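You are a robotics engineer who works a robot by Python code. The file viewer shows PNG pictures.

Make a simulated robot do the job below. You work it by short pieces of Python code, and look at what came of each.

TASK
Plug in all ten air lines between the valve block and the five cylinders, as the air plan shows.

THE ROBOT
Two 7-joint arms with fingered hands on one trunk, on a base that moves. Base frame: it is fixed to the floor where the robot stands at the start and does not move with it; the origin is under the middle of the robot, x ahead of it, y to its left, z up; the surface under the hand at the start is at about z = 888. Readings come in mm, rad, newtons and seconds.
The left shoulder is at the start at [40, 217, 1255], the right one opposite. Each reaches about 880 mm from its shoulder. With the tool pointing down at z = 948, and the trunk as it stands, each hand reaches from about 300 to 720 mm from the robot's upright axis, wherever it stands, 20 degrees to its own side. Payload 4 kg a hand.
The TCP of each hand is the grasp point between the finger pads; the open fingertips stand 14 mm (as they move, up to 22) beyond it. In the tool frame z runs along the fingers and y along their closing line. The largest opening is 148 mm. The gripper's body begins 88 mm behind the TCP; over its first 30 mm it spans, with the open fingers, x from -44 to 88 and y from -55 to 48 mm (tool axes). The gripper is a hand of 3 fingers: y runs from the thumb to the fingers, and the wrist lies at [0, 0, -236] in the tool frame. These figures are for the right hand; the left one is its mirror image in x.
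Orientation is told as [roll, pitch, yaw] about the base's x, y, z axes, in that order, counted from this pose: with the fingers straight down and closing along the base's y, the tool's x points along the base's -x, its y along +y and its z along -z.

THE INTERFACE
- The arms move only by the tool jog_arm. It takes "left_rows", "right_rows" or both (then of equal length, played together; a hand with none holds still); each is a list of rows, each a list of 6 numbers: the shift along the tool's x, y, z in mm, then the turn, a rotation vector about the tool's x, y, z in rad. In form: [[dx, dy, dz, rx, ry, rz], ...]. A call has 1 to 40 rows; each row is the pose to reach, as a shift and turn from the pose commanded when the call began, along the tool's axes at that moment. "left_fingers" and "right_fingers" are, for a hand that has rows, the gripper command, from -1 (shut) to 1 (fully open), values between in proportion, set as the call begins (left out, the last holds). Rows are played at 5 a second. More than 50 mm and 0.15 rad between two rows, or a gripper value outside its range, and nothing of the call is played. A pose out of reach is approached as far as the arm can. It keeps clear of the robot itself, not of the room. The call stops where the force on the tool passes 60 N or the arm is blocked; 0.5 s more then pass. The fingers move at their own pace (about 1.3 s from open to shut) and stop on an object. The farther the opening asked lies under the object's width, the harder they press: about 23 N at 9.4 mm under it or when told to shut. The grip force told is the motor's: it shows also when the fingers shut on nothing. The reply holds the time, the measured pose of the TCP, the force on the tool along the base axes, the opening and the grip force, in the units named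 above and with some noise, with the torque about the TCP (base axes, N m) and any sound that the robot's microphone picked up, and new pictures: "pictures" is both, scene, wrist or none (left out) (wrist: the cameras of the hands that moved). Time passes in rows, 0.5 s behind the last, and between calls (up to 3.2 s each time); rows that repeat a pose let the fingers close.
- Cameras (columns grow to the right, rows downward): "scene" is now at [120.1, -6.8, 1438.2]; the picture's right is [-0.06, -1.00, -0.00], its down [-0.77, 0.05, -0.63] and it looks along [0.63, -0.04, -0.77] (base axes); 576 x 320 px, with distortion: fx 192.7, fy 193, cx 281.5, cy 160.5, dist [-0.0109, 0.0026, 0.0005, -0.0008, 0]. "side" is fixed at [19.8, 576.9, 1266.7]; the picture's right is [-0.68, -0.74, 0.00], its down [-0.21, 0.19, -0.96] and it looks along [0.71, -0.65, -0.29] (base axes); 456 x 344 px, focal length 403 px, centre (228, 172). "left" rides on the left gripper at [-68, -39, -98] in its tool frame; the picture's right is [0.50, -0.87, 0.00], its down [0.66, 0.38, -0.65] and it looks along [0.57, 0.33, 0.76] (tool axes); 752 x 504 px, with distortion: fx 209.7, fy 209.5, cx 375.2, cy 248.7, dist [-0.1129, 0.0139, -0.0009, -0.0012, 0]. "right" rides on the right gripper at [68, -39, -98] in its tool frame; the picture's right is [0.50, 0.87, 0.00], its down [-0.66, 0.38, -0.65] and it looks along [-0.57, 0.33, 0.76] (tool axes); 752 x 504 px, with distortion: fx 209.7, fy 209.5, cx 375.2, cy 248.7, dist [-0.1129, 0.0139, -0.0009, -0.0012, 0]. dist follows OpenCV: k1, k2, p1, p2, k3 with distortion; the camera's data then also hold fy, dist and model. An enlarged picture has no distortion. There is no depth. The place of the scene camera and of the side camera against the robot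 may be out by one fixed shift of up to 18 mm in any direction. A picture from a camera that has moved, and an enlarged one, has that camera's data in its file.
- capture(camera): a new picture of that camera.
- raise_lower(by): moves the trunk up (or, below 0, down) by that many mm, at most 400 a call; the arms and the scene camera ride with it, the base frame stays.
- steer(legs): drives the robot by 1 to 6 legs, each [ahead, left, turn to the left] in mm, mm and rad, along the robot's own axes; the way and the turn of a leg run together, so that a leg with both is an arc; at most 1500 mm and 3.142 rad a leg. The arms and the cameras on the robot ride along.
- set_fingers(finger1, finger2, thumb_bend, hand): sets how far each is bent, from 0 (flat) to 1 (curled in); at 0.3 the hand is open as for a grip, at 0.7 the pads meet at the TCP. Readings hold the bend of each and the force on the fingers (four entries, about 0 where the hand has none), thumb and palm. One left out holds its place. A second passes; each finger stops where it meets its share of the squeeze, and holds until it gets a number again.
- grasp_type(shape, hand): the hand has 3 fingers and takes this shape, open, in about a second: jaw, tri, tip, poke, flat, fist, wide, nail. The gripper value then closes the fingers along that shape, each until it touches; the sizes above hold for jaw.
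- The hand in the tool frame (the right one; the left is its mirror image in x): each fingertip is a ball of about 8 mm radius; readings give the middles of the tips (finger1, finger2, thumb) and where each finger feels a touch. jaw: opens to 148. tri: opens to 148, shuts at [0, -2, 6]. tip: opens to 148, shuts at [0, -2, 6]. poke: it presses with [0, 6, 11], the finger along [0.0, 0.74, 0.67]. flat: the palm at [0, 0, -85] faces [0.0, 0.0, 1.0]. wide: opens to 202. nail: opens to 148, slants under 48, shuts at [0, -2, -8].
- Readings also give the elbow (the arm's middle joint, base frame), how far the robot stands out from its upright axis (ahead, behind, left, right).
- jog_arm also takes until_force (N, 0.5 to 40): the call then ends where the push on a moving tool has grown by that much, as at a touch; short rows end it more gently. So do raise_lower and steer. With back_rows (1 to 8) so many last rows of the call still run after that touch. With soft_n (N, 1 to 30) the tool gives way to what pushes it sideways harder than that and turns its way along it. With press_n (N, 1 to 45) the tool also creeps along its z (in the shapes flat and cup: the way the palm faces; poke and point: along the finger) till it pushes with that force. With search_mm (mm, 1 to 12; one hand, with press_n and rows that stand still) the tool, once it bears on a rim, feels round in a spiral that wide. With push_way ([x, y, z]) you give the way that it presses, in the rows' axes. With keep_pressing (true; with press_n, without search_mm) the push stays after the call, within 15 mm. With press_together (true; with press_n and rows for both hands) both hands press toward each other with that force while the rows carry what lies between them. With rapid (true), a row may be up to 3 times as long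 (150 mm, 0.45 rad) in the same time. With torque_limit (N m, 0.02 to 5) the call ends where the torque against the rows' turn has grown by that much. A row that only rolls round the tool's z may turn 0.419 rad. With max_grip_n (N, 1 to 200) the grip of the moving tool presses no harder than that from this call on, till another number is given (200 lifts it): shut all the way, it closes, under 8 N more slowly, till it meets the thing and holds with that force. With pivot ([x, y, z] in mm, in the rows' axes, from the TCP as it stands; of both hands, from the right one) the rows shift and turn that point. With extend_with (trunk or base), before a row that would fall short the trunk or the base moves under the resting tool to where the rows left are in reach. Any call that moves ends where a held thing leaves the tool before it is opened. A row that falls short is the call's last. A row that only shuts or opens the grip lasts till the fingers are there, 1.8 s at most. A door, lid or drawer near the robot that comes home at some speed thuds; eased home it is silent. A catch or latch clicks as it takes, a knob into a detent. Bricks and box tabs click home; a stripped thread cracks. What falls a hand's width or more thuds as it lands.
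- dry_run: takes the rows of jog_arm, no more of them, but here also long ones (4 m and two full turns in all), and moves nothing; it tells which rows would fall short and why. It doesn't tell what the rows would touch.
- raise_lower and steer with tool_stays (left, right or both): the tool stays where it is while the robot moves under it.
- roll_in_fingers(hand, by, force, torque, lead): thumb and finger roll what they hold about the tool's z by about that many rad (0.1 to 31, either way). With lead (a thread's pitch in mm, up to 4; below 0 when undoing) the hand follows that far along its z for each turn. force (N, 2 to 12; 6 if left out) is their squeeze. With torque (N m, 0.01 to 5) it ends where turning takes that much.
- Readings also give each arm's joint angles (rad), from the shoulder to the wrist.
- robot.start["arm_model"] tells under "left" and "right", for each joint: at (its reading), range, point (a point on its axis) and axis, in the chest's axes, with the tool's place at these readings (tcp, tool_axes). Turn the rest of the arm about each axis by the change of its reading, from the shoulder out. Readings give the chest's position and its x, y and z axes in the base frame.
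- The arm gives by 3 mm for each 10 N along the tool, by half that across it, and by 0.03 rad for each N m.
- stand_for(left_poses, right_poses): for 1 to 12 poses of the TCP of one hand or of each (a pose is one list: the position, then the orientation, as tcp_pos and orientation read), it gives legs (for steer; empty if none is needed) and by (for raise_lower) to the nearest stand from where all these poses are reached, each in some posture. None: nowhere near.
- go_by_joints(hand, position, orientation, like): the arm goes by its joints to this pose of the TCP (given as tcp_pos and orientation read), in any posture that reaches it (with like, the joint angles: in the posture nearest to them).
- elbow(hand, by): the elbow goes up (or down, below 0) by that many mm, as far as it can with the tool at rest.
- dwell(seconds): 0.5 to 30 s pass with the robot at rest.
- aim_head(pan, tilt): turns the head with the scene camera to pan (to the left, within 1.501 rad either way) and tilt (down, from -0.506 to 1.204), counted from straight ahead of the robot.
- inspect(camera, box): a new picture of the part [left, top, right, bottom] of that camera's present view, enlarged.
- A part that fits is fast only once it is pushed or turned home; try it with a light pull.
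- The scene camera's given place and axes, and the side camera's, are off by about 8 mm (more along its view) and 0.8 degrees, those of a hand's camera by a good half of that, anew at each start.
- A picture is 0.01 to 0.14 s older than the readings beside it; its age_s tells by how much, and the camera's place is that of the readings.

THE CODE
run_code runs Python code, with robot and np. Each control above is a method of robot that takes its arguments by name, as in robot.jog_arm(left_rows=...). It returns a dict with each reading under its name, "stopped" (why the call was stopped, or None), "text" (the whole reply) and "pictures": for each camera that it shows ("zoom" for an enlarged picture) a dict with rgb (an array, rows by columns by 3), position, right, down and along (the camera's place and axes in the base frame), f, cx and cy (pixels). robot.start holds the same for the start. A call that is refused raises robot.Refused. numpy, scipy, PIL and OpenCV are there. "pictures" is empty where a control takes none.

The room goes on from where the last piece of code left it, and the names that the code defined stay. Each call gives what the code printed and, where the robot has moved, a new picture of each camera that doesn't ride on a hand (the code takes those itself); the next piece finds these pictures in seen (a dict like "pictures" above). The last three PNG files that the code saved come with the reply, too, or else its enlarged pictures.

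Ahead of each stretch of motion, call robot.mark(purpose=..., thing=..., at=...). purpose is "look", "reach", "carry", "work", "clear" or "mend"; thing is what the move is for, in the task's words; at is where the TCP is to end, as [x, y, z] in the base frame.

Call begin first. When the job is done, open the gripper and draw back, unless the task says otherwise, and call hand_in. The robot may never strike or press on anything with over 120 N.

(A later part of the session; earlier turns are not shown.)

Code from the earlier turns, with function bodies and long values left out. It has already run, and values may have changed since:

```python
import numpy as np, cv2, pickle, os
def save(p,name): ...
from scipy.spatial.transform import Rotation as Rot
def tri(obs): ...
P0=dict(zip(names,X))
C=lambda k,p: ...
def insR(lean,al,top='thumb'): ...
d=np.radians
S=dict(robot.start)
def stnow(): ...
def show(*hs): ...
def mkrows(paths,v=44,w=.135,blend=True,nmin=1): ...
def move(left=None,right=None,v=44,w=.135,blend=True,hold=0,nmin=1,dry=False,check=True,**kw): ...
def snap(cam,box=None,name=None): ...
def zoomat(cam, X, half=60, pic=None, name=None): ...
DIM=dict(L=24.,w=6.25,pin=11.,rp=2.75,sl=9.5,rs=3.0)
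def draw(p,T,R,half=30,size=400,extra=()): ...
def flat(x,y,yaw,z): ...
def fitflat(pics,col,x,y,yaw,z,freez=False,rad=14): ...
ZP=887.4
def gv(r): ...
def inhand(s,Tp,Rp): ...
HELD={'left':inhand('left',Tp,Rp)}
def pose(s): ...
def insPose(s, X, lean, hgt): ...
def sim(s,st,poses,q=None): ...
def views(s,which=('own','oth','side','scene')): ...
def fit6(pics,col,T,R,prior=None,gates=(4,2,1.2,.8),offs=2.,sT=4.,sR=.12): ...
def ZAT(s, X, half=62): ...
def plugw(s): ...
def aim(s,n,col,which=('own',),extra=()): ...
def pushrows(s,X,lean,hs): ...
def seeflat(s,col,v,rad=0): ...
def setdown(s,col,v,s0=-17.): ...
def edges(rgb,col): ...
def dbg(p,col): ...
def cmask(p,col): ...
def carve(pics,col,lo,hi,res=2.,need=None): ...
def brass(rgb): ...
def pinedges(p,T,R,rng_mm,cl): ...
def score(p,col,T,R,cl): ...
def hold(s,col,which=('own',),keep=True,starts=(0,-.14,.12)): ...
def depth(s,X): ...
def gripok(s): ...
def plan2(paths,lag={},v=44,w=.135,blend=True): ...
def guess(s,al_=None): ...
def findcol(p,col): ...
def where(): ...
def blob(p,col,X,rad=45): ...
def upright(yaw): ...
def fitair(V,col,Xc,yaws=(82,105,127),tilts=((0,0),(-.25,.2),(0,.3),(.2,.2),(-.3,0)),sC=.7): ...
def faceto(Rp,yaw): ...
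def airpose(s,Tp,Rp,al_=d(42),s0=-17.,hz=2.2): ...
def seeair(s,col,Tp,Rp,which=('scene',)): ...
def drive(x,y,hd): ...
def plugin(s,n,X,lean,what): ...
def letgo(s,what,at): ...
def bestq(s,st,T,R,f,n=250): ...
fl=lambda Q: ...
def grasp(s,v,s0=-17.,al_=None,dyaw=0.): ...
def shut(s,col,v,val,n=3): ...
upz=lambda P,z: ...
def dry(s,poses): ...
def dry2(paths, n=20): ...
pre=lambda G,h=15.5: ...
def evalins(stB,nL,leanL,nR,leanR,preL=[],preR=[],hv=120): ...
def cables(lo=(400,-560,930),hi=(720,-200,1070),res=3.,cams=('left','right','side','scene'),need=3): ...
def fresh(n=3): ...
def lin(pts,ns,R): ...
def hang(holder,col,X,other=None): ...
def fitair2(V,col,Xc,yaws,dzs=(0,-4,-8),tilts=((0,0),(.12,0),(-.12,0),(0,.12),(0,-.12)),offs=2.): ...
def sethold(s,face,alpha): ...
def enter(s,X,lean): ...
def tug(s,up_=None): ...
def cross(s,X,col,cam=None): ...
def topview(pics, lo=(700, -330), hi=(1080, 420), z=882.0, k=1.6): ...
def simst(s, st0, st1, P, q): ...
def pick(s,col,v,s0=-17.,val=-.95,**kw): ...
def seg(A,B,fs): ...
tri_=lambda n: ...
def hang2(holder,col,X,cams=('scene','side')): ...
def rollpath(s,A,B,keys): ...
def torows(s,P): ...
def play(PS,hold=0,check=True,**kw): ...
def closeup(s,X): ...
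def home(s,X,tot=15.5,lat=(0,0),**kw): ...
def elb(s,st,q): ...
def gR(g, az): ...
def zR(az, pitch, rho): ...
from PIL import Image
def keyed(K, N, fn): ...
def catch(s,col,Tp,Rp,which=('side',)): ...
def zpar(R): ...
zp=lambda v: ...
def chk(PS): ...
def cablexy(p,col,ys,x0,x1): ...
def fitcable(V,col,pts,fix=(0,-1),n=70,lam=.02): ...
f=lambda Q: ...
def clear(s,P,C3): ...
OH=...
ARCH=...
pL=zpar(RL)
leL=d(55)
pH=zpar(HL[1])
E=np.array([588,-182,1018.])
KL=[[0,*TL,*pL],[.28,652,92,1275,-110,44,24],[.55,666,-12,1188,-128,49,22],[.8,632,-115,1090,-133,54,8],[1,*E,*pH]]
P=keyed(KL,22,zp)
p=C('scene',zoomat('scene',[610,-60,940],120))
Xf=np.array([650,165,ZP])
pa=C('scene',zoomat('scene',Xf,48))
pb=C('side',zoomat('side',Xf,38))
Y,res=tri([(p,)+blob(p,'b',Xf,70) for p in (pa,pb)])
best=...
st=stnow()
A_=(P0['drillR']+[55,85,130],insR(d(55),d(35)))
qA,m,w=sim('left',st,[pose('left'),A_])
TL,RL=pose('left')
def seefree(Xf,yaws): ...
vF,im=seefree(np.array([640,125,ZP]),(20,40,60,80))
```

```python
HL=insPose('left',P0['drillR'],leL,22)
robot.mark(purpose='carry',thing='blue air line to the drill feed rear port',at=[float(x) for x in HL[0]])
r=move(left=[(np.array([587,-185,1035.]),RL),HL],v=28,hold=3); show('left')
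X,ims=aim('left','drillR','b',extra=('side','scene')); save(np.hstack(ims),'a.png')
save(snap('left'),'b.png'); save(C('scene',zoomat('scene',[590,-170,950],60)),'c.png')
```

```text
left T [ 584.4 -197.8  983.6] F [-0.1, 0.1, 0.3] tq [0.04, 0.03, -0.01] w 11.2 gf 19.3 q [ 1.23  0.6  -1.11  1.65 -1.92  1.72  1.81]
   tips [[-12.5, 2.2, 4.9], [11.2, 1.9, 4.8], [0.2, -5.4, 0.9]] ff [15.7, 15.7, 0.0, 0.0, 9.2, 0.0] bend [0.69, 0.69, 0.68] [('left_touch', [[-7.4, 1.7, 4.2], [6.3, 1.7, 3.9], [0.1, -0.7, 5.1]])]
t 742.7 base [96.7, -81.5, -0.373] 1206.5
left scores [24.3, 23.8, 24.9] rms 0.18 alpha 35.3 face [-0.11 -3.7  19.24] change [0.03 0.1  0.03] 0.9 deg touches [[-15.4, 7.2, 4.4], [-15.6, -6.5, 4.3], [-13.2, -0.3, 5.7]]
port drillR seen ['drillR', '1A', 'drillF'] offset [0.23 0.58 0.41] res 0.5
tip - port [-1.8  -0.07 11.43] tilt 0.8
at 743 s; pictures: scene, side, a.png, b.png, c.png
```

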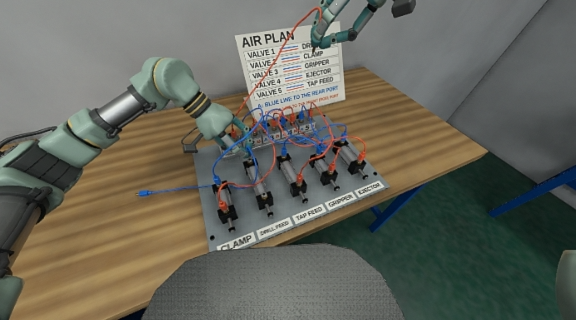

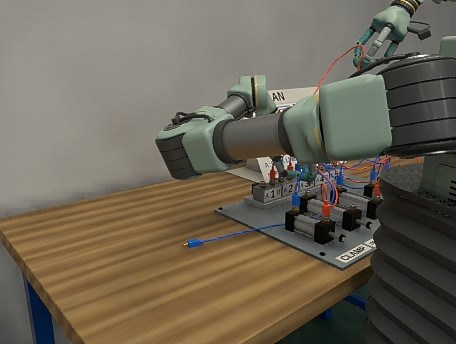

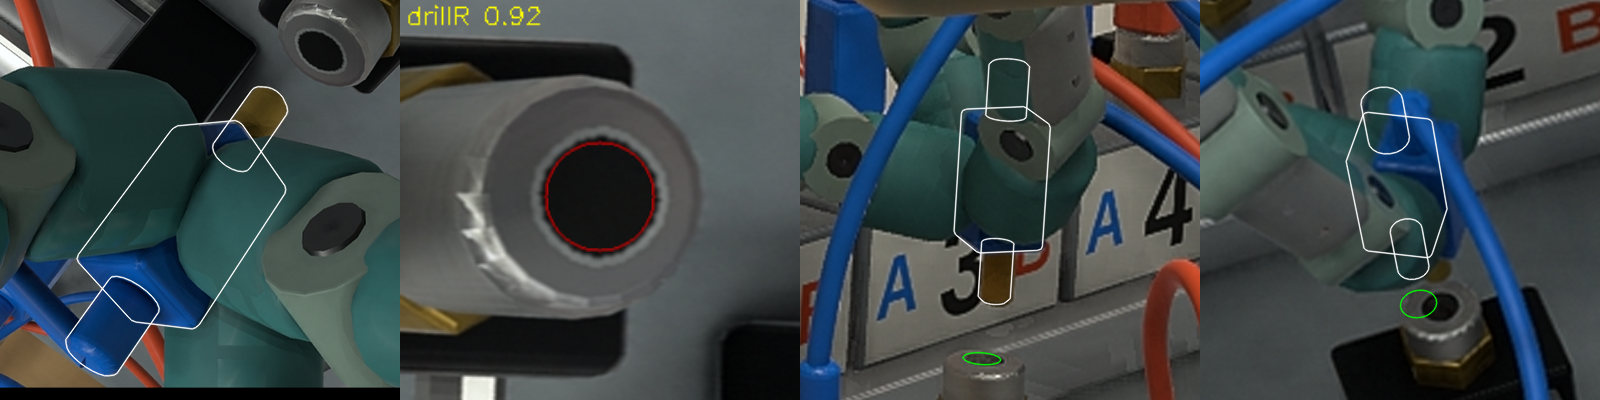

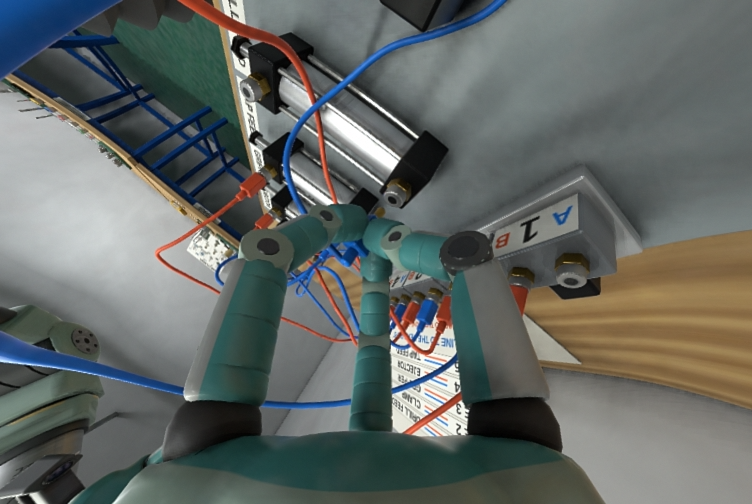

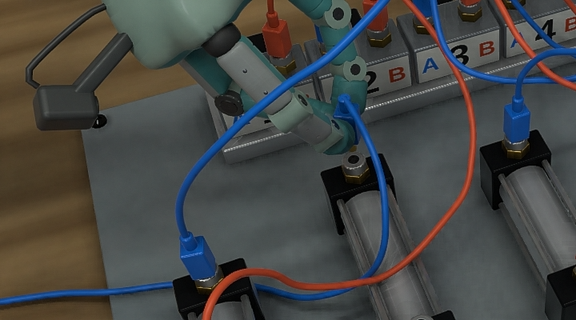

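```python
ok=plugin('left','drillR',X,leL,'blue air line into the drill feed rear port'); print(ok, S['right_ft_force'])
save(C('scene',zoomat('scene',[590,-170,950],60)),'a.png'); save(snap('left'),'b.png')
```

```text
entered [-0.58  1.09 -4.68] F [-0.1, 0.9, 3.9] ff [16.4, 16.2, 0.0, 0.0, 9.3, 0.0]
heard snap
home [  0.47   1.43 -12.11] F [-0.9, 2.2, 18.3] ff [20.5, 18.8, 0.0, 0.0, 9.7, 0.0]
pull [0.8, -1.6, -8.8] None
True [-0.5, -0.1, 0.5]
at 748 s; pictures: scene, side, a.png, b.png
```

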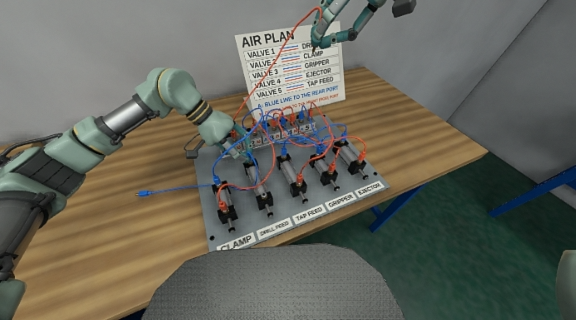

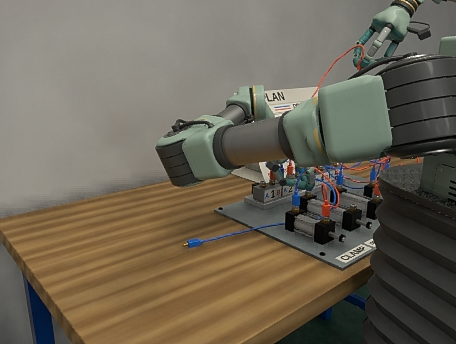

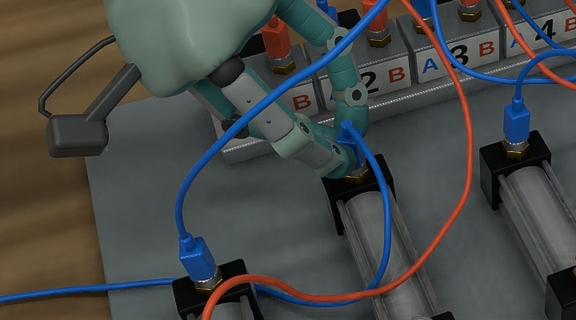

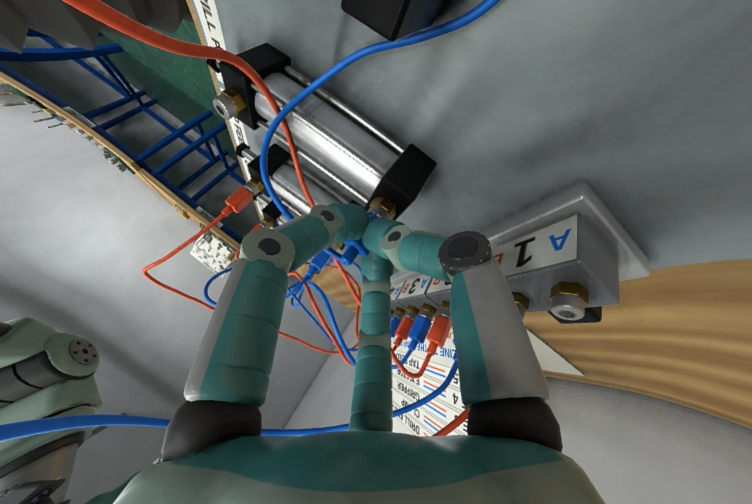

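```python
TL,RL=pose('left'); ul=np.array([np.cos(d(62)),np.sin(d(62)),0])
letgo('left','blue air line at the drill feed rear port',TL+60*ul+[0,0,60])
r=move(left=[(TL+24*ul+[0,0,24],RL)],v=12,until_force=4)
print(S['left_ft_force'],S['left_finger forces'])
vF,im=seefree(np.array([640,106,ZP]),(60,72,84)); save(im,'a.png'); save(C('scene',zoomat('scene',[590,-170,950],60)),'b.png')
v=vF+[-1,-2,0,0]; G=grasp('left',v); TL,RL=pose('left')
A=(TL+45*ul+[-4,0,42],RL); B=pre(G,55)
path=rollpath('left',A,B,[(.25,.2,[0,0,22]),(.5,.48,[0,0,36]),(.78,.8,[0,0,26])])
PS=plan2({'left':[A]+path+[pre(G,16)]}); print(len(PS['left']),sim('left',stnow(),[pose('left')]+PS['left']+[G]))
print(clear('left',PS['left'],ARCH)); print([int(np.linalg.norm(ARCH-(T-236*R[:,2]),axis=1).min()) for T,R in PS['left']])
print(robot.dry_run(left_rows=torows('left',PS['left']+[G]))['text'][:300])
```

```text
open [0.0, 0.0, 0.1, 0.0, 0.6, 0.1] [1.0, -0.5, 0.7]
[0.0, -0.4, 0.4] [0.1, 0.1, 0.0, 0.1, 0.1, 0.0]
[637.96 106.31 883.88] [640.52 119.64   1.26 885.84] 72.46961185342914 0.06758303622936171
roll 1.48 0.28 0.0 [ 1.8  0.6 -2.3  1.9 -2.6  2.3  2.1]
roll 4.80 0.0 851.6 [ 2.1  0.3 -2.6  1.9 -1.8  1.5 -3. ]
15 (array([ 1.69,  0.57, -2.3 ,  1.87, -2.58,  2.16,  2.22]), np.float64(0.27), np.float64(0.0))
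[35, 49, 65, 75, 83, 90, 97, 104, 111, 120, 131, 147, 164, 149, 142]
[227, 255, 270, 273, 270, 262, 252, 237, 218, 196, 172, 145, 118, 94, 85]
every row is in reach
left fingertips at the last pose, as now bent (base frame): [[618.0, 105.0, 884.0], [650.0, 94.0, 884.0], [636.0, 105.0, 897.0]]
at 751 s; pictures: scene, side, a.png, b.png
```

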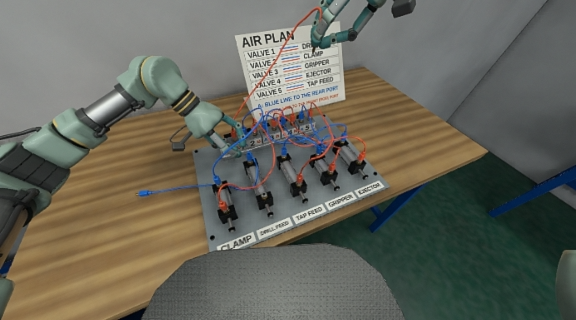

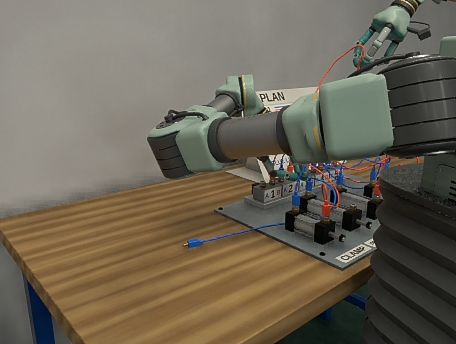

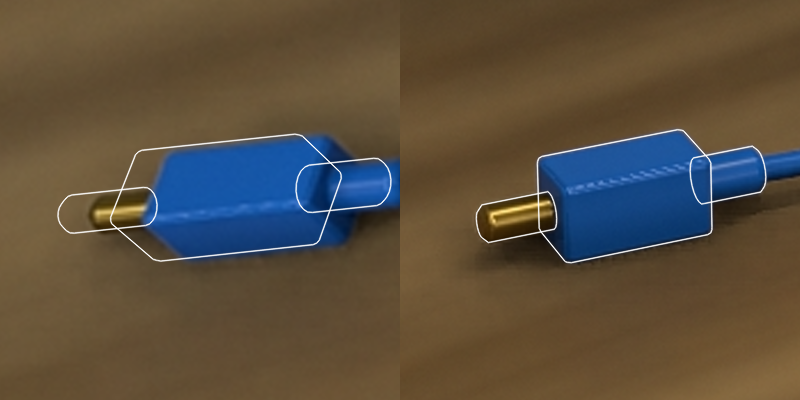

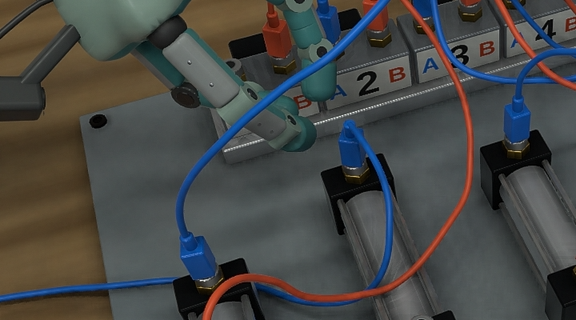

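```python
robot.mark(purpose='reach',thing='blue air line, free plug',at=[float(x) for x in G[0]])
r=play(PS,hold=1,left_fingers=gv(19.5)); show()
v,im=seeflat('left','b',v,rad=10); save(im,'a.png'); save(snap('left'),'b.png'); save(C('scene',zoomat('scene',[580,-50,980],110)),'c.png')
```

```text
left T [633.6 100.4 912.5] F [0.3, 0.4, -0.1] tq [0.02, 0.02, 0.0] w 22.8 gf 0.0 q [ 1.69  0.6  -2.22  1.92 -2.67  2.3   2.15]
   tips [[-17.7, 10.8, 4.9], [17.5, 10.0, 4.8], [-0.1, -19.3, 6.3]] ff [0.0, 0.0, 0.1, 0.0, 0.0, 0.0] bend [0.64, 0.64, 0.64] []
right T [ 564.5 -384.3 1240.4] F [0.6, 0.1, 0.9] tq [-0.01, 0.0, 0.0] w 9.9 gf 15.0 q [ 2.03  0.65 -1.59  1.39  2.75 -1.66 -0.13]
   tips [[11.3, 6.9, 4.8], [-10.8, 5.9, 4.9], [-0.5, -7.4, 4.6]] ff [15.6, 16.1, 0.0, 0.0, 2.7, 0.0] bend [0.68, 0.68, 0.69] [('right_touch', [[6.6, 5.7, 6.0], [-5.4, 5.9, 4.8], [-0.1, -2.1, 6.5]])]
t 755.3 base [96.7, -81.5, -0.373] 1206.0
plug [641.34 120.21] yaw 72.3 rms 0.05 391 shift [1.83 2.58] -0.1
at 755 s; pictures: scene, side, a.png, b.png, c.png
```

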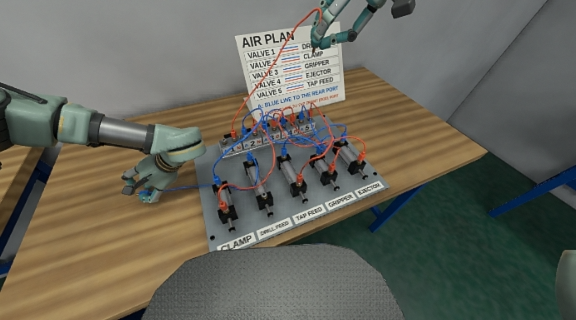

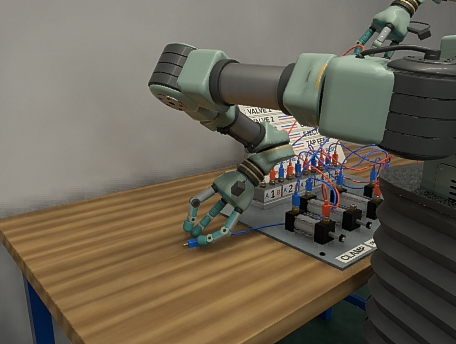

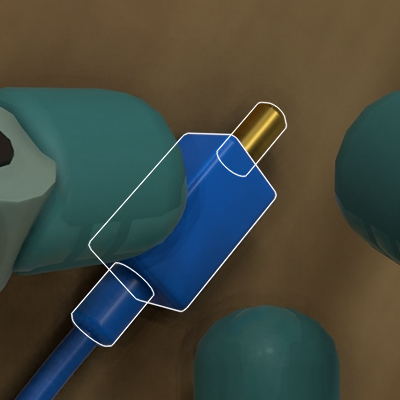

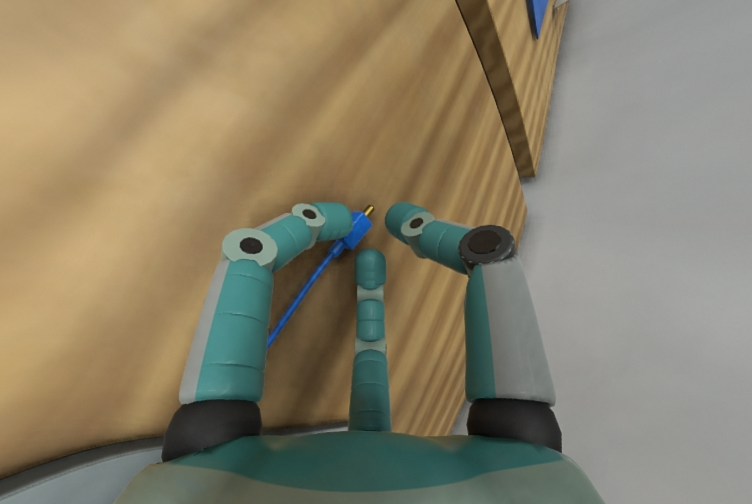

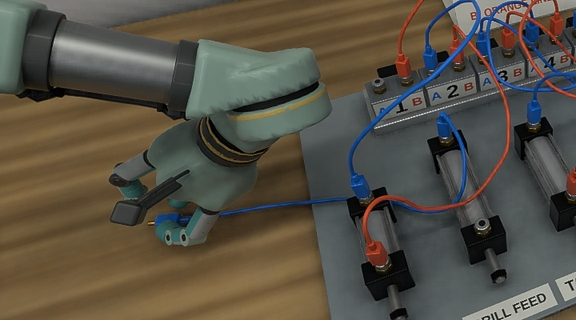

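```python
ok,v,ims=pick('left','b',v,-17,-.95); print(ok,gripok('left') if ok else None); save(np.hstack(ims),'a.png')
TL,RL=pose('left'); leL=d(48); HL=insPose('left',P0['1A'],leL,24)
A=(TL+[0,-3,32],RL); B=(HL[0]+[22,32,45],HL[1])
path=rollpath('left',A,B,[(.22,.2,[16,10,42]),(.5,.52,[32,10,55]),(.78,.85,[22,4,30])])
print([p[0].round() for p in path])
P=mkrows({'left':[A]+path+[HL]},v=34)[1]['left']; P=[(TL+[0,0,3],RL),(TL+[0,-1,8],RL)]+P
print(len(P),sim('left',stnow(),[pose('left')]+P),clear('left',P,OH)[-6:])
```

```text
plug [641.26 119.44] yaw 72.9 rms 0.09 479 shift [-0.09 -0.78] 0.6
F [0.5, 0.2, 3.5] ff [1.7, 1.8, 0.0, 0.1, 0.1, 0.0] tips mid in plug frame [-17.67   0.42   3.13] z 897.587663369842
shut ff [15.8, 15.9, 0.0, 0.0, 12.0, 0.0] bend [0.69, 0.69, 0.68] w 11.1 F [0.5, -0.2, 1.6]
left scores [-8.4, -9.0, -8.3] rms 0.14 alpha 38.1 face [ 1.09 -3.99 20.46] change [-0.11  0.61  0.76] 0.8 deg touches [[-16.3, 6.6, 4.3], [-17.1, -7.1, 4.6], [-11.4, 1.7, 6.3]]
True True
roll 1.54 0.3 0.0 [ 1.6  0.6 -1.6  0.9 -1.6  2.   0.9]
roll 4.74 0.0 1242.3 [ 1.5  0.1 -2.4  0.  -1.8  2.9 -0.6]
[array([669.,  63., 995.]), array([ 707.,    3., 1039.]), array([ 719.,  -64., 1045.]), array([ 714., -115., 1039.])]
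18 (array([ 1.5 ,  0.55, -1.52,  0.98, -1.54,  1.83,  1.06]), np.float64(0.21), np.float64(0.0)) [131, 115, 84, 53, 37, 32]
at 758 s; pictures: scene, side, a.png
```

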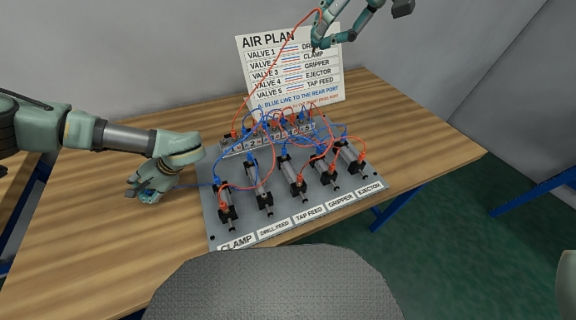

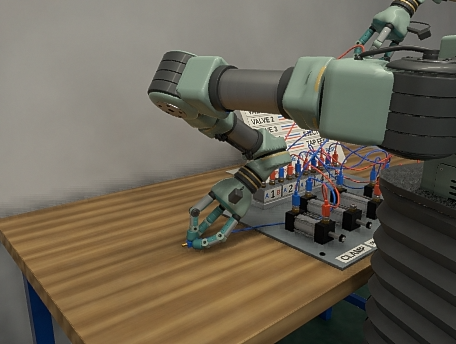

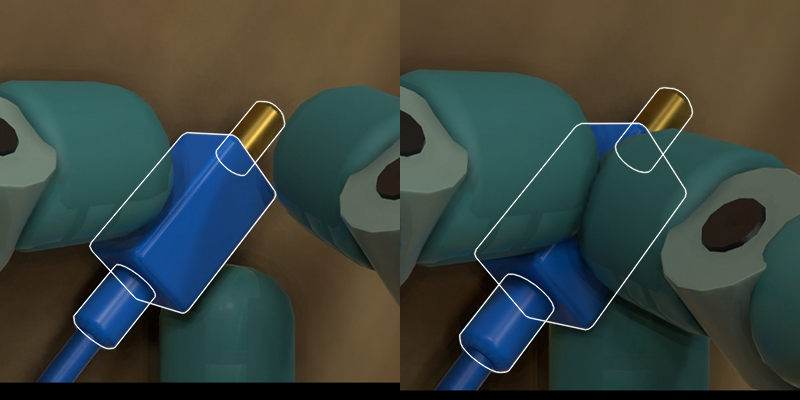

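```python
robot.mark(purpose='carry',thing='blue air line to valve port 1A',at=[float(x) for x in HL[0]])
r=play({'left':P},hold=3); show('left')
X,ims=aim('left','1A','b',extra=('side','scene')); save(np.hstack(ims),'a.png')
save(snap('left'),'b.png'); save(C('scene',zoomat('scene',[620,-150,950],70)),'c.png')
```

```text
left T [ 692.7 -144.8  993.2] F [0.1, -0.6, -1.0] tq [0.02, -0.03, 0.01] w 10.8 gf 16.7 q [ 1.48  0.56 -1.45  1.03 -1.6   1.84  1.1 ]
   tips [[-10.8, 3.4, 5.3], [11.9, 2.8, 5.2], [0.4, -4.5, 2.5]] ff [13.4, 13.8, 0.0, 0.1, 9.1, 0.0] bend [0.69, 0.69, 0.68] [('left_touch', [[-6.1, 3.5, 4.9], [6.3, 3.5, 5.1], [0.6, -0.9, 6.7]])]
t 763.0 base [96.7, -81.6, -0.373] 1205.4
left scores [16.7, 16.6, 16.8] rms 0.14 alpha 36.8 face [ 0.88 -3.83 20.38] change [-0.21  0.16 -0.09] 1.5 deg touches [[-17.0, 6.5, 3.4], [-16.5, -5.9, 3.2], [-12.7, -0.1, 5.8]]
port 1A seen ['1A'] offset [-0.7  -0.61  0.97] res 0.1
tip - port [ 1.79  2.71 12.61] tilt 1.3
at 763 s; pictures: scene, side, a.png, b.png, c.png
```

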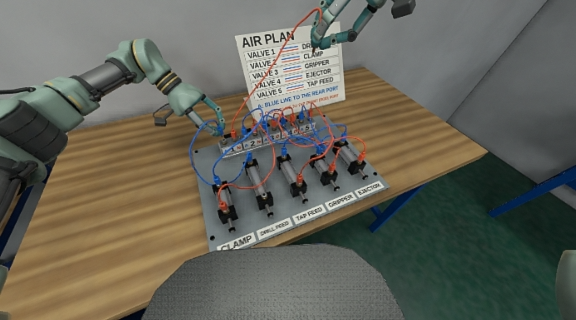

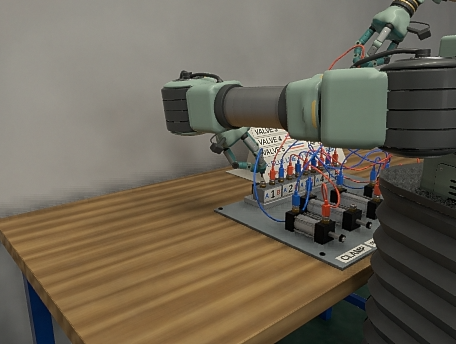

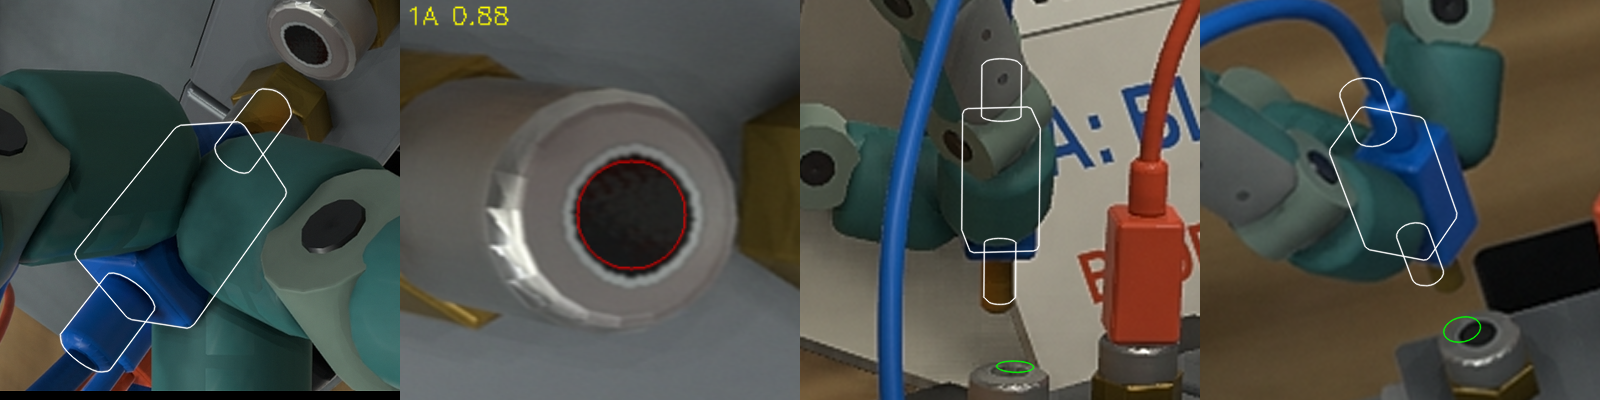

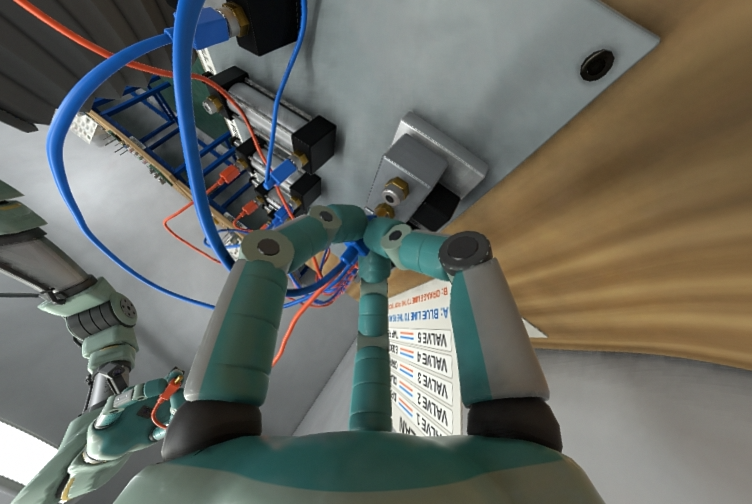

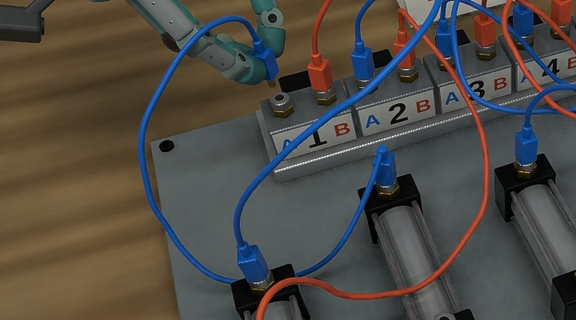

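```python
ok=plugin('left','1A',X,leL,'blue air line into valve port 1A'); print(ok, S['right_ft_force'])
save(C('scene',zoomat('scene',[660,-140,970],55)),'a.png'); save(snap('left'),'b.png'); save(C('side',zoomat('side',X+[-10,10,35],45)),'c.png')
```

```text
entered [ 1.24  0.26 -5.79] F [0.2, 0.7, 4.8] ff [14.5, 13.9, 0.0, 0.1, 11.1, 0.0]
heard snap
home [  1.56   1.45 -13.88] F [1.2, 5.7, 15.8] ff [18.1, 17.0, 0.0, 0.1, 12.2, 0.0]
pull [0.2, 1.6, -4.8] None
True [-0.3, 0.8, -0.2]
at 768 s; pictures: scene, side, a.png, b.png, c.png
```

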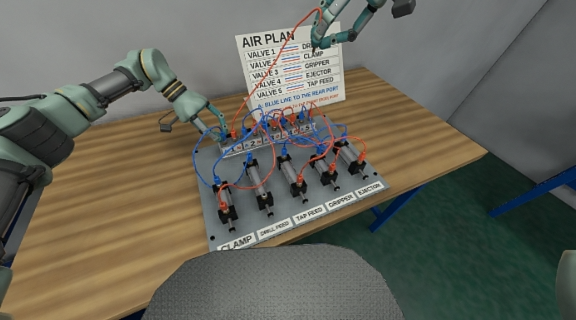

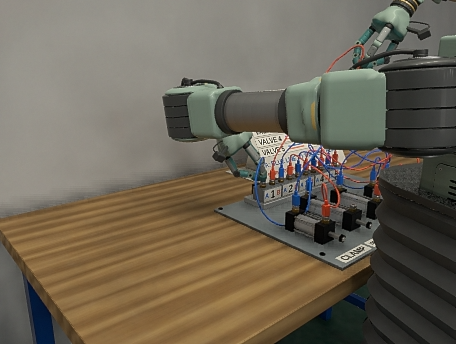

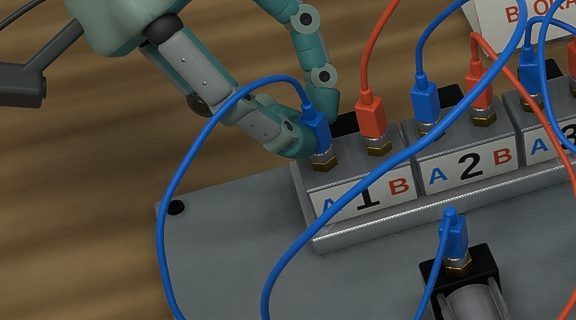

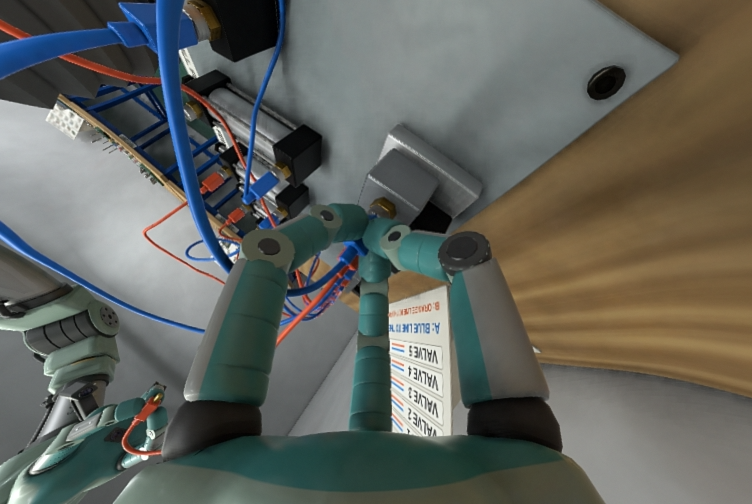

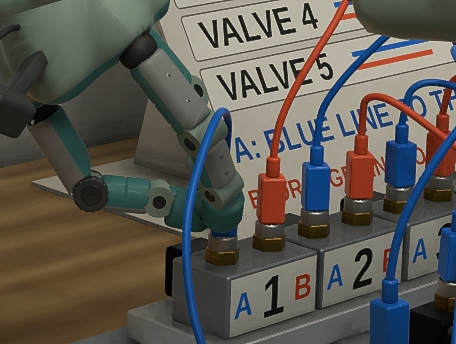

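```python
TL,RL=pose('left'); ul=np.array([np.cos(d(42)),np.sin(d(42)),0]); WL=(np.array([690,90,1130.]),insR(d(62),d(38)))
letgo('left','blue air line at valve port 1A',WL[0])
r=move(left=[(TL+28*ul+[0,0,24],RL)],v=12,until_force=4)
print(S['left_ft_force'],S['left_finger forces'])
ims=hold('right','o',('own','scene')); save(np.hstack(ims),'a.png')
save(C('scene',zoomat('scene',[660,-140,970],55)),'b.png'); save(snap('right'),'c.png')
```

```text
open [0.0, 0.0, 0.0, 0.0, 2.5, 0.0] [1.9, 2.5, 0.3]
[0.1, -0.6, -0.6] [0.0, 0.0, 0.0, 0.0, 0.1, 0.0]
right scores [148.7, 153.0, 119.5] rms 0.19 alpha 36.9 face [ 1.82 -2.27 18.77] change [ 2.02 -0.37 -0.33] 10.3 deg touches [[-15.9, -6.3, 0.5], [-17.0, 6.5, 1.6], [-9.0, 0.1, 6.2]]
at 773 s; pictures: scene, side, a.png, b.png, c.png
```

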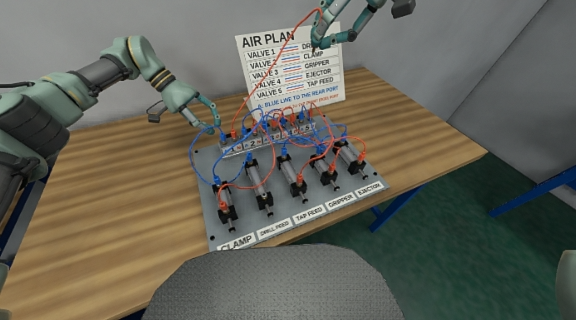

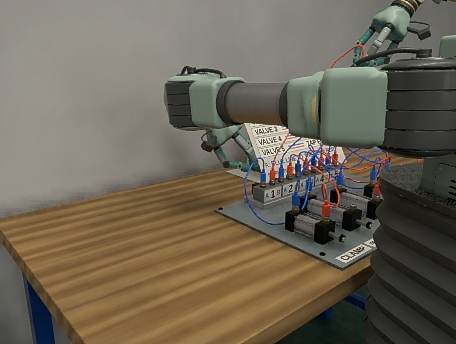

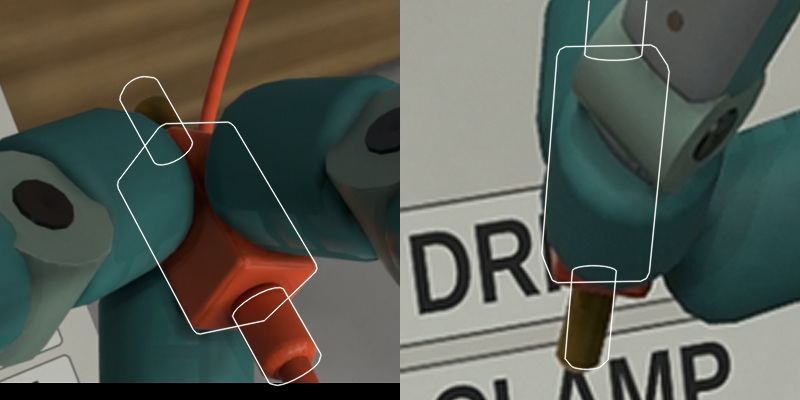

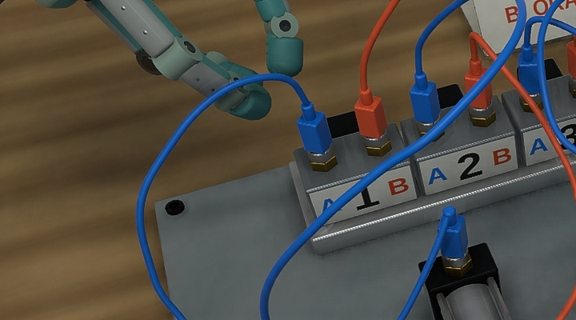

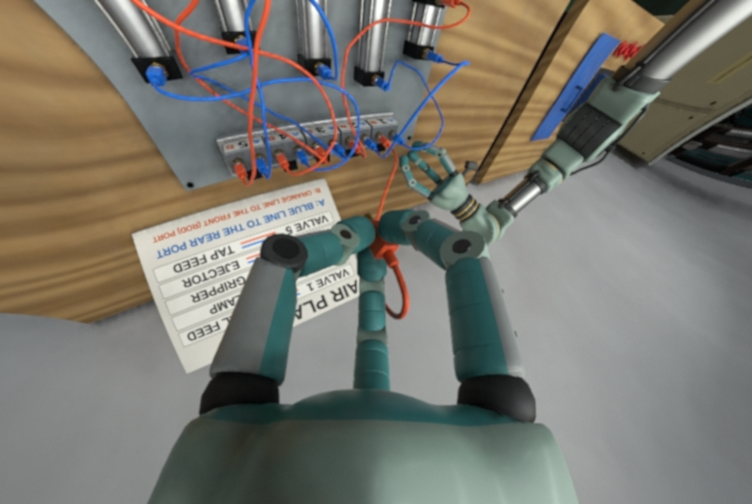

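```python
sethold('right',[-.2,-.9,19.3],27.); ims=hold('right','o',('own',),starts=(0,),keep=False); save(np.hstack(ims+[draw(views('right',('own',))[0],*plugw('right'),half=26)]),'a.png')
TR,RR=pose('right'); pR=zpar(RR); leR=d(-120)
HR=insPose('right',P0['drillF'],leR,26); pH=zpar(HR[1]); print(HR[0],pH,pR)
KR=[[0,*TR,*pR],[.33,480,-295,1225,60,56,0],[.62,432,-222,1135,60,58,0],[.84,436,-208,1035,*pH],[1,*HR[0],*pH]]
P=keyed(KR,18,zp); q,m,w=sim('right',stnow(),[pose('right')]+P+[insPose('right',P0['drillF'],leR,0)]); print(q.round(1),m,w,elb('right',stnow(),q))
print(clear('right',P,ARCH),max(np.linalg.norm(a[0]-b[0]) for a,b in zip(P[1:],P[:-1])))
for nm,pt in (('cam',[68,-39,-98]),('thumb knuckle',[0,-62,-45]),('palm',[0,-55,-100]),('F2',[-54,32,-35]),('F1',[54,32,-35])): print(nm,(HR[0]-[0,0,26]+HR[1]@pt).round())
print(P0['tapF'])
print(robot.dry_run(right_rows=torows('right',P+[insPose('right',P0['drillF'],leR,-3)]))['text'][:400])
Xc=np.array([470,-310,1030.]); save(C('scene',zoomat('scene',Xc,70)),'b.png'); save(C('side',zoomat('side',Xc,60)),'c.png')
```

```text
right scores [28.8] rms 0.16 alpha 27.2 face [ 0.09 -0.36 19.86] change [0.29 0.54 0.56] 0.3 deg touches [[-16.6, -6.0, 0.5], [-16.2, 6.9, 0.8], [-9.8, -0.1, 6.9]]
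[ 452.22 -206.33  986.53] [60. 63.  0.] [61.13 55.27 -0.28]
[ 1.6  0.5 -1.7  2.2  1.6 -1.2  0.7] 0.13 0.0 [ 309. -560. 1213.]
[156, 146, 133, 121, 112, 104, 97, 88, 81, 77, 72, 49, 32, 35, 49, 62, 71, 74] 31.54095404680639
cam [ 354. -241. 1030.]
thumb knuckle [ 414. -272.  972.]
palm [ 405. -288. 1025.]
F2 [ 505. -222. 1006.]
F1 [ 412. -168. 1006.]
[ 452.71 -299.45  942.93]
every row is in reach
right fingertips at the last pose, as now bent (base frame): [[448.0, -193.0, 956.0], [467.0, -204.0, 956.0], [451.0, -209.0, 951.0]]
at 773 s; pictures: scene, side, a.png, b.png, c.png
```

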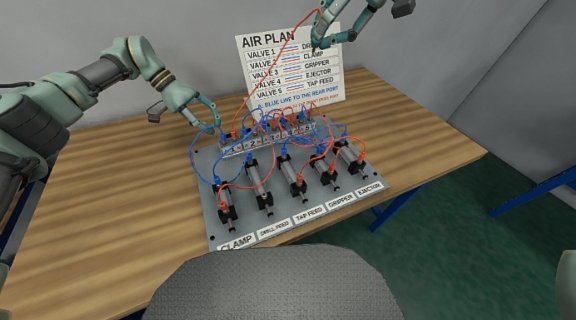

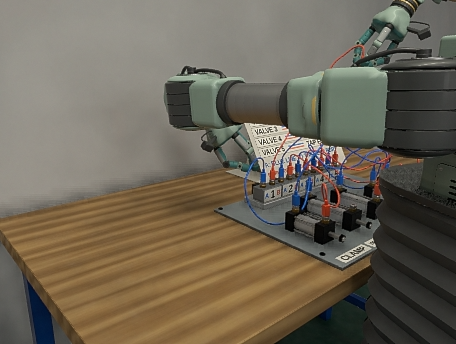

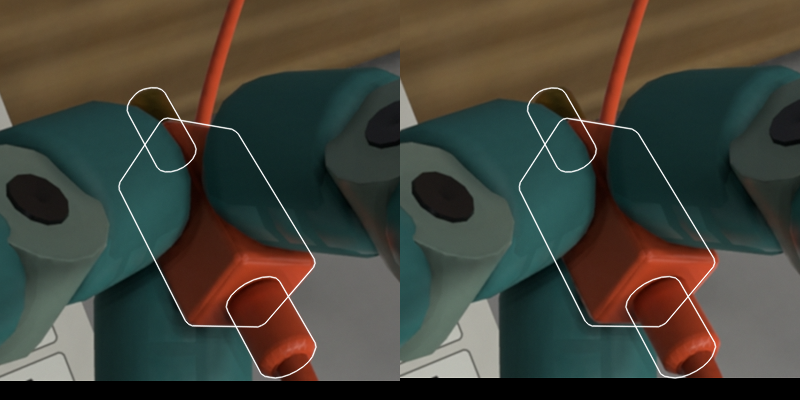

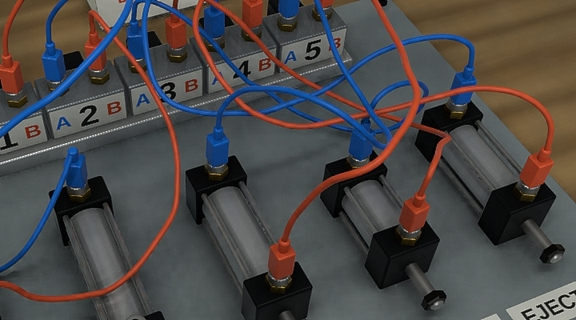

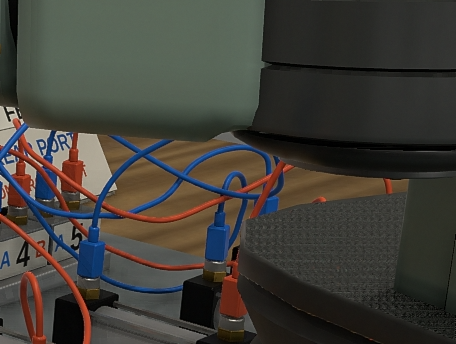

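```python
sethold('right',[.05,-.45,19.8],27.2); HR=insPose('right',P0['drillF'],leR,26); KR[-1]=[1,*HR[0],*zpar(HR[1])]
P=keyed(KR,22,zp); TL,RL=pose('left')
PL=mkrows({'left':[(TL+45*ul+[0,0,45],RL),WL]},v=26)[1]['left']; print(len(PL)); PL=PL+[PL[-1]]*(len(P)-len(PL))
robot.mark(purpose='carry',thing='orange air line to the drill feed front port',at=[float(x) for x in HR[0]])
r=play({'left':PL,'right':P},hold=3); show(); print(S['right_elbow'])
X,ims=aim('right','drillF','o',extra=('side',)); save(np.hstack(ims),'a.png')
save(snap('right'),'b.png'); 
z_=ZAT('left',[490,-200,1050],70); save(np.hstack([cv2.resize(C('scene',zoomat('scene',[520,-200,1050],90))['rgb'],(720,400)),cv2.resize((z_ or snap('left'))['rgb'],(597,400))]),'c.png')
```

```text
13
left T [ 688.3   91.1 1131.5] F [0.4, 0.4, -0.9] tq [-0.01, -0.05, -0.01] w 7.2 gf 0.1 q [ 1.78  1.08 -1.52  1.23 -1.65  2.18  0.98]
   tips [[-17.1, 9.3, 5.5], [16.3, 9.0, 5.9], [0.0, -5.3, 2.3]] ff [0.0, 0.0, 0.0, 0.0, 0.1, 0.1] bend [0.64, 0.64, 0.69] []
right T [ 452.1 -207.3  986.9] F [0.0, -0.3, 0.5] tq [0.0, 0.01, -0.01] w 10.5 gf 16.4 q [ 1.79  0.5  -1.87  2.26  1.68 -1.    0.67]
   tips [[11.3, 6.9, 4.8], [-11.6, 5.1, 4.3], [-0.5, -7.4, 4.6]] ff [17.3, 17.5, 0.0, 0.0, 2.6, 0.0] bend [0.68, 0.68, 0.69] [('right_touch', [[5.5, 6.0, 4.6], [-7.8, 6.1, 5.0], [0.4, -1.2, 5.9]])]
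t 779.4 base [96.7, -81.6, -0.373] 1204.9
[307.4, -556.7, 1270.1]
right scores [53.9, 51.4, 55.7] rms 0.24 alpha 31.8 face [ 0.99 -1.46 20.06] change [ 0.94 -1.01  0.26] 6.5 deg touches [[-16.6, -6.1, 1.1], [-17.5, 7.1, 2.1], [-12.2, -1.1, 7.1]]
port drillF seen ['drillF'] offset [-0.37 -0.33 -0.46] res 0.0
tip - port [-1.79 -0.42 14.99] tilt 6.6
at 779 s; pictures: scene, side, a.png, b.png, c.png
```

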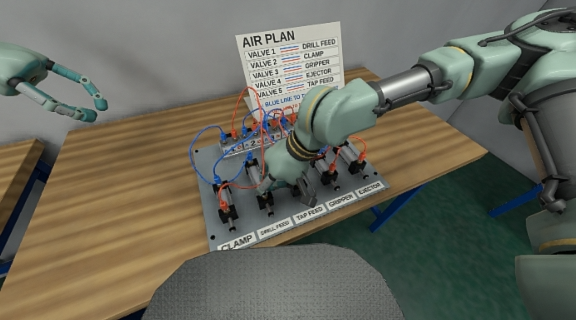

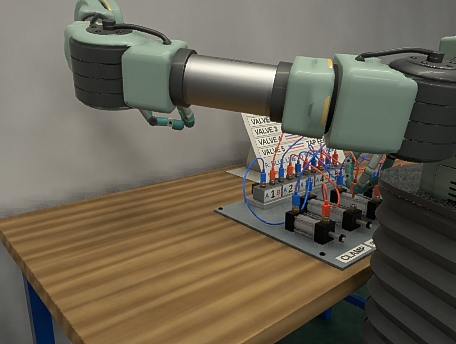

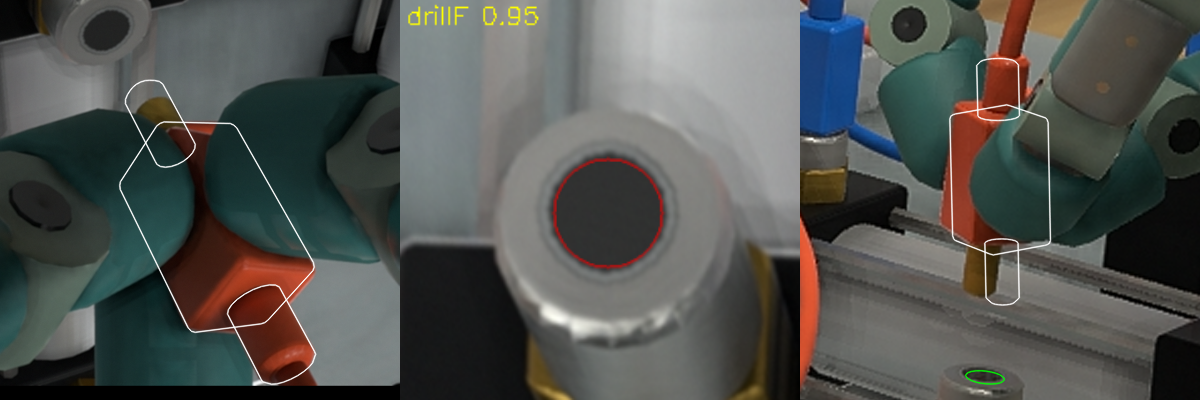

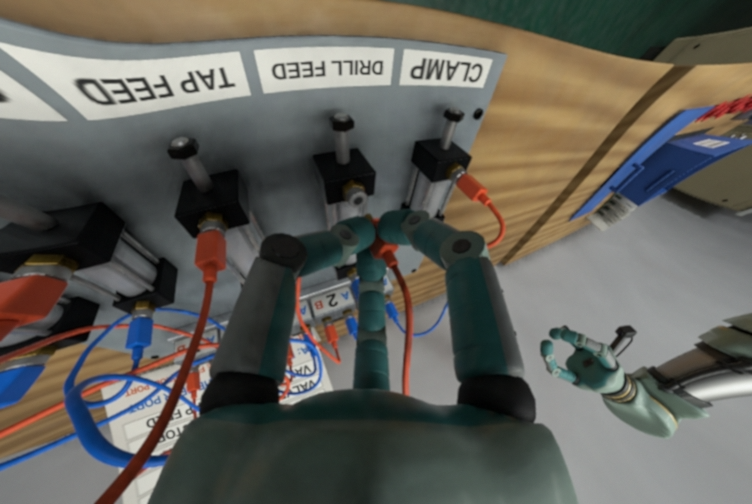

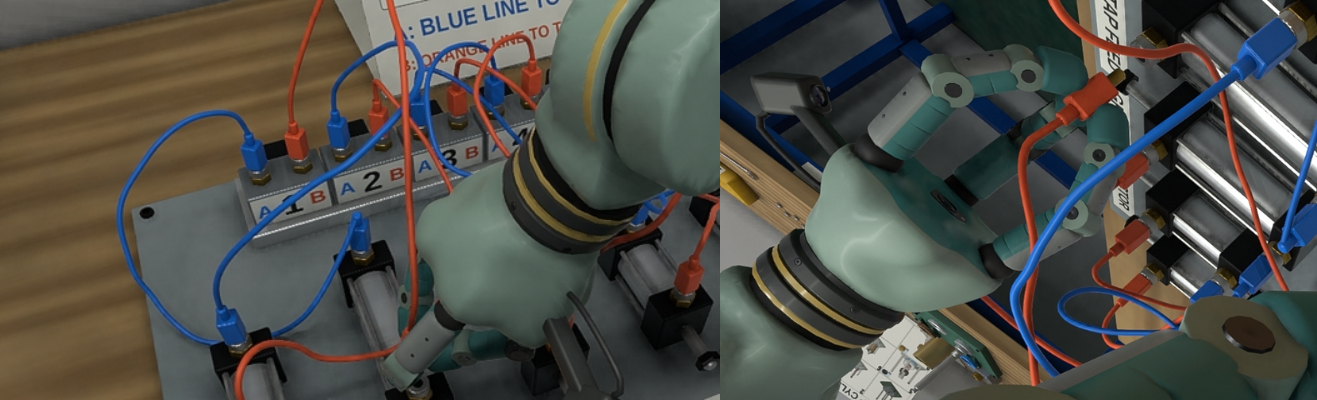

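```python
sethold('right',[.05,-.45,19.8],26.5)
Tp,Rp=plugw('right')
V=[views('right',('own',))[0],C('side',zoomat('side',Tp,38)),ZAT('left',Tp,45)]
(T2,R2),e,ims,of=fit6(V,'o',Tp,Rp,offs=2.5,sT=1.5,sR=.04,gates=(3,1.5,.8,.6))
new=inhand('right',T2,R2); print(new[0],np.degrees(np.arccos(new[1][2,0])),R2[:,0],e,of)
save(np.hstack(ims),'a.png')
print('tip-port',T2+R2[:,0]*DIM['pin']-X)
```

```text
[-0.2   0.2  20.12] 25.058438410689206 [ 0.02  0.03 -1.  ] 0.0746384816675882 [ 0.84  0.25  0.42 -0.08 -0.13  1.14]
tip-port [ 1.43  0.86 15.62]
at 779 s; pictures: a.png
```

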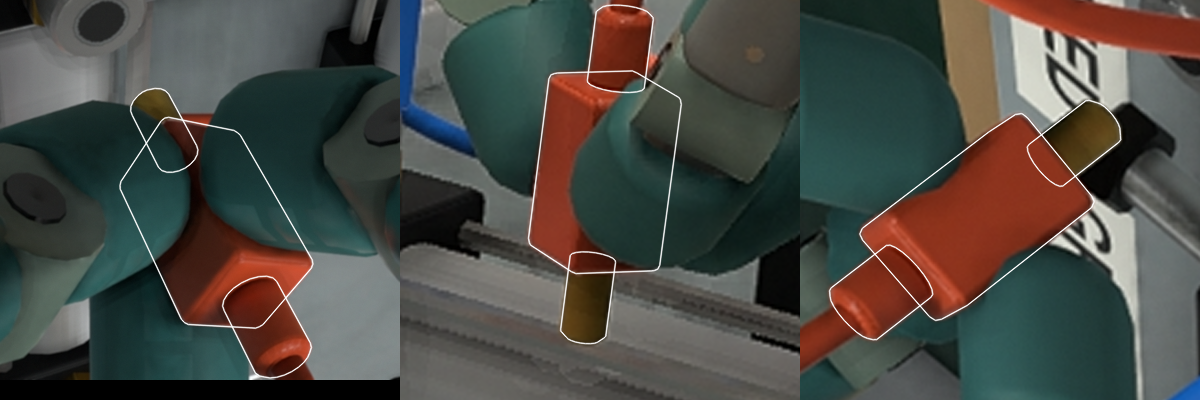

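```python
HELD['right']=new
ok=plugin('right','drillF',X,leR,'orange air line into the drill feed front port'); print(ok)
save(C('side',zoomat('side',X+[0,0,25],38)),'a.png'); save(snap('right'),'b.png'); save(ZAT('left',[470,-205,1030],62),'c.png')
```

```text
entered [ 0.71  1.04 -4.94] F [-1.4, 1.2, 4.0] ff [17.7, 16.5, 0.0, 0.0, 3.1, 0.0]
heard snap
home [ -0.27   0.54 -13.37] F [-3.1, -2.2, 16.7] ff [18.5, 16.7, 0.0, 0.0, 11.2, 0.0]
pull [-2.0, -0.5, -9.3] None
True
at 784 s; pictures: scene, side, a.png, b.png, c.png
```

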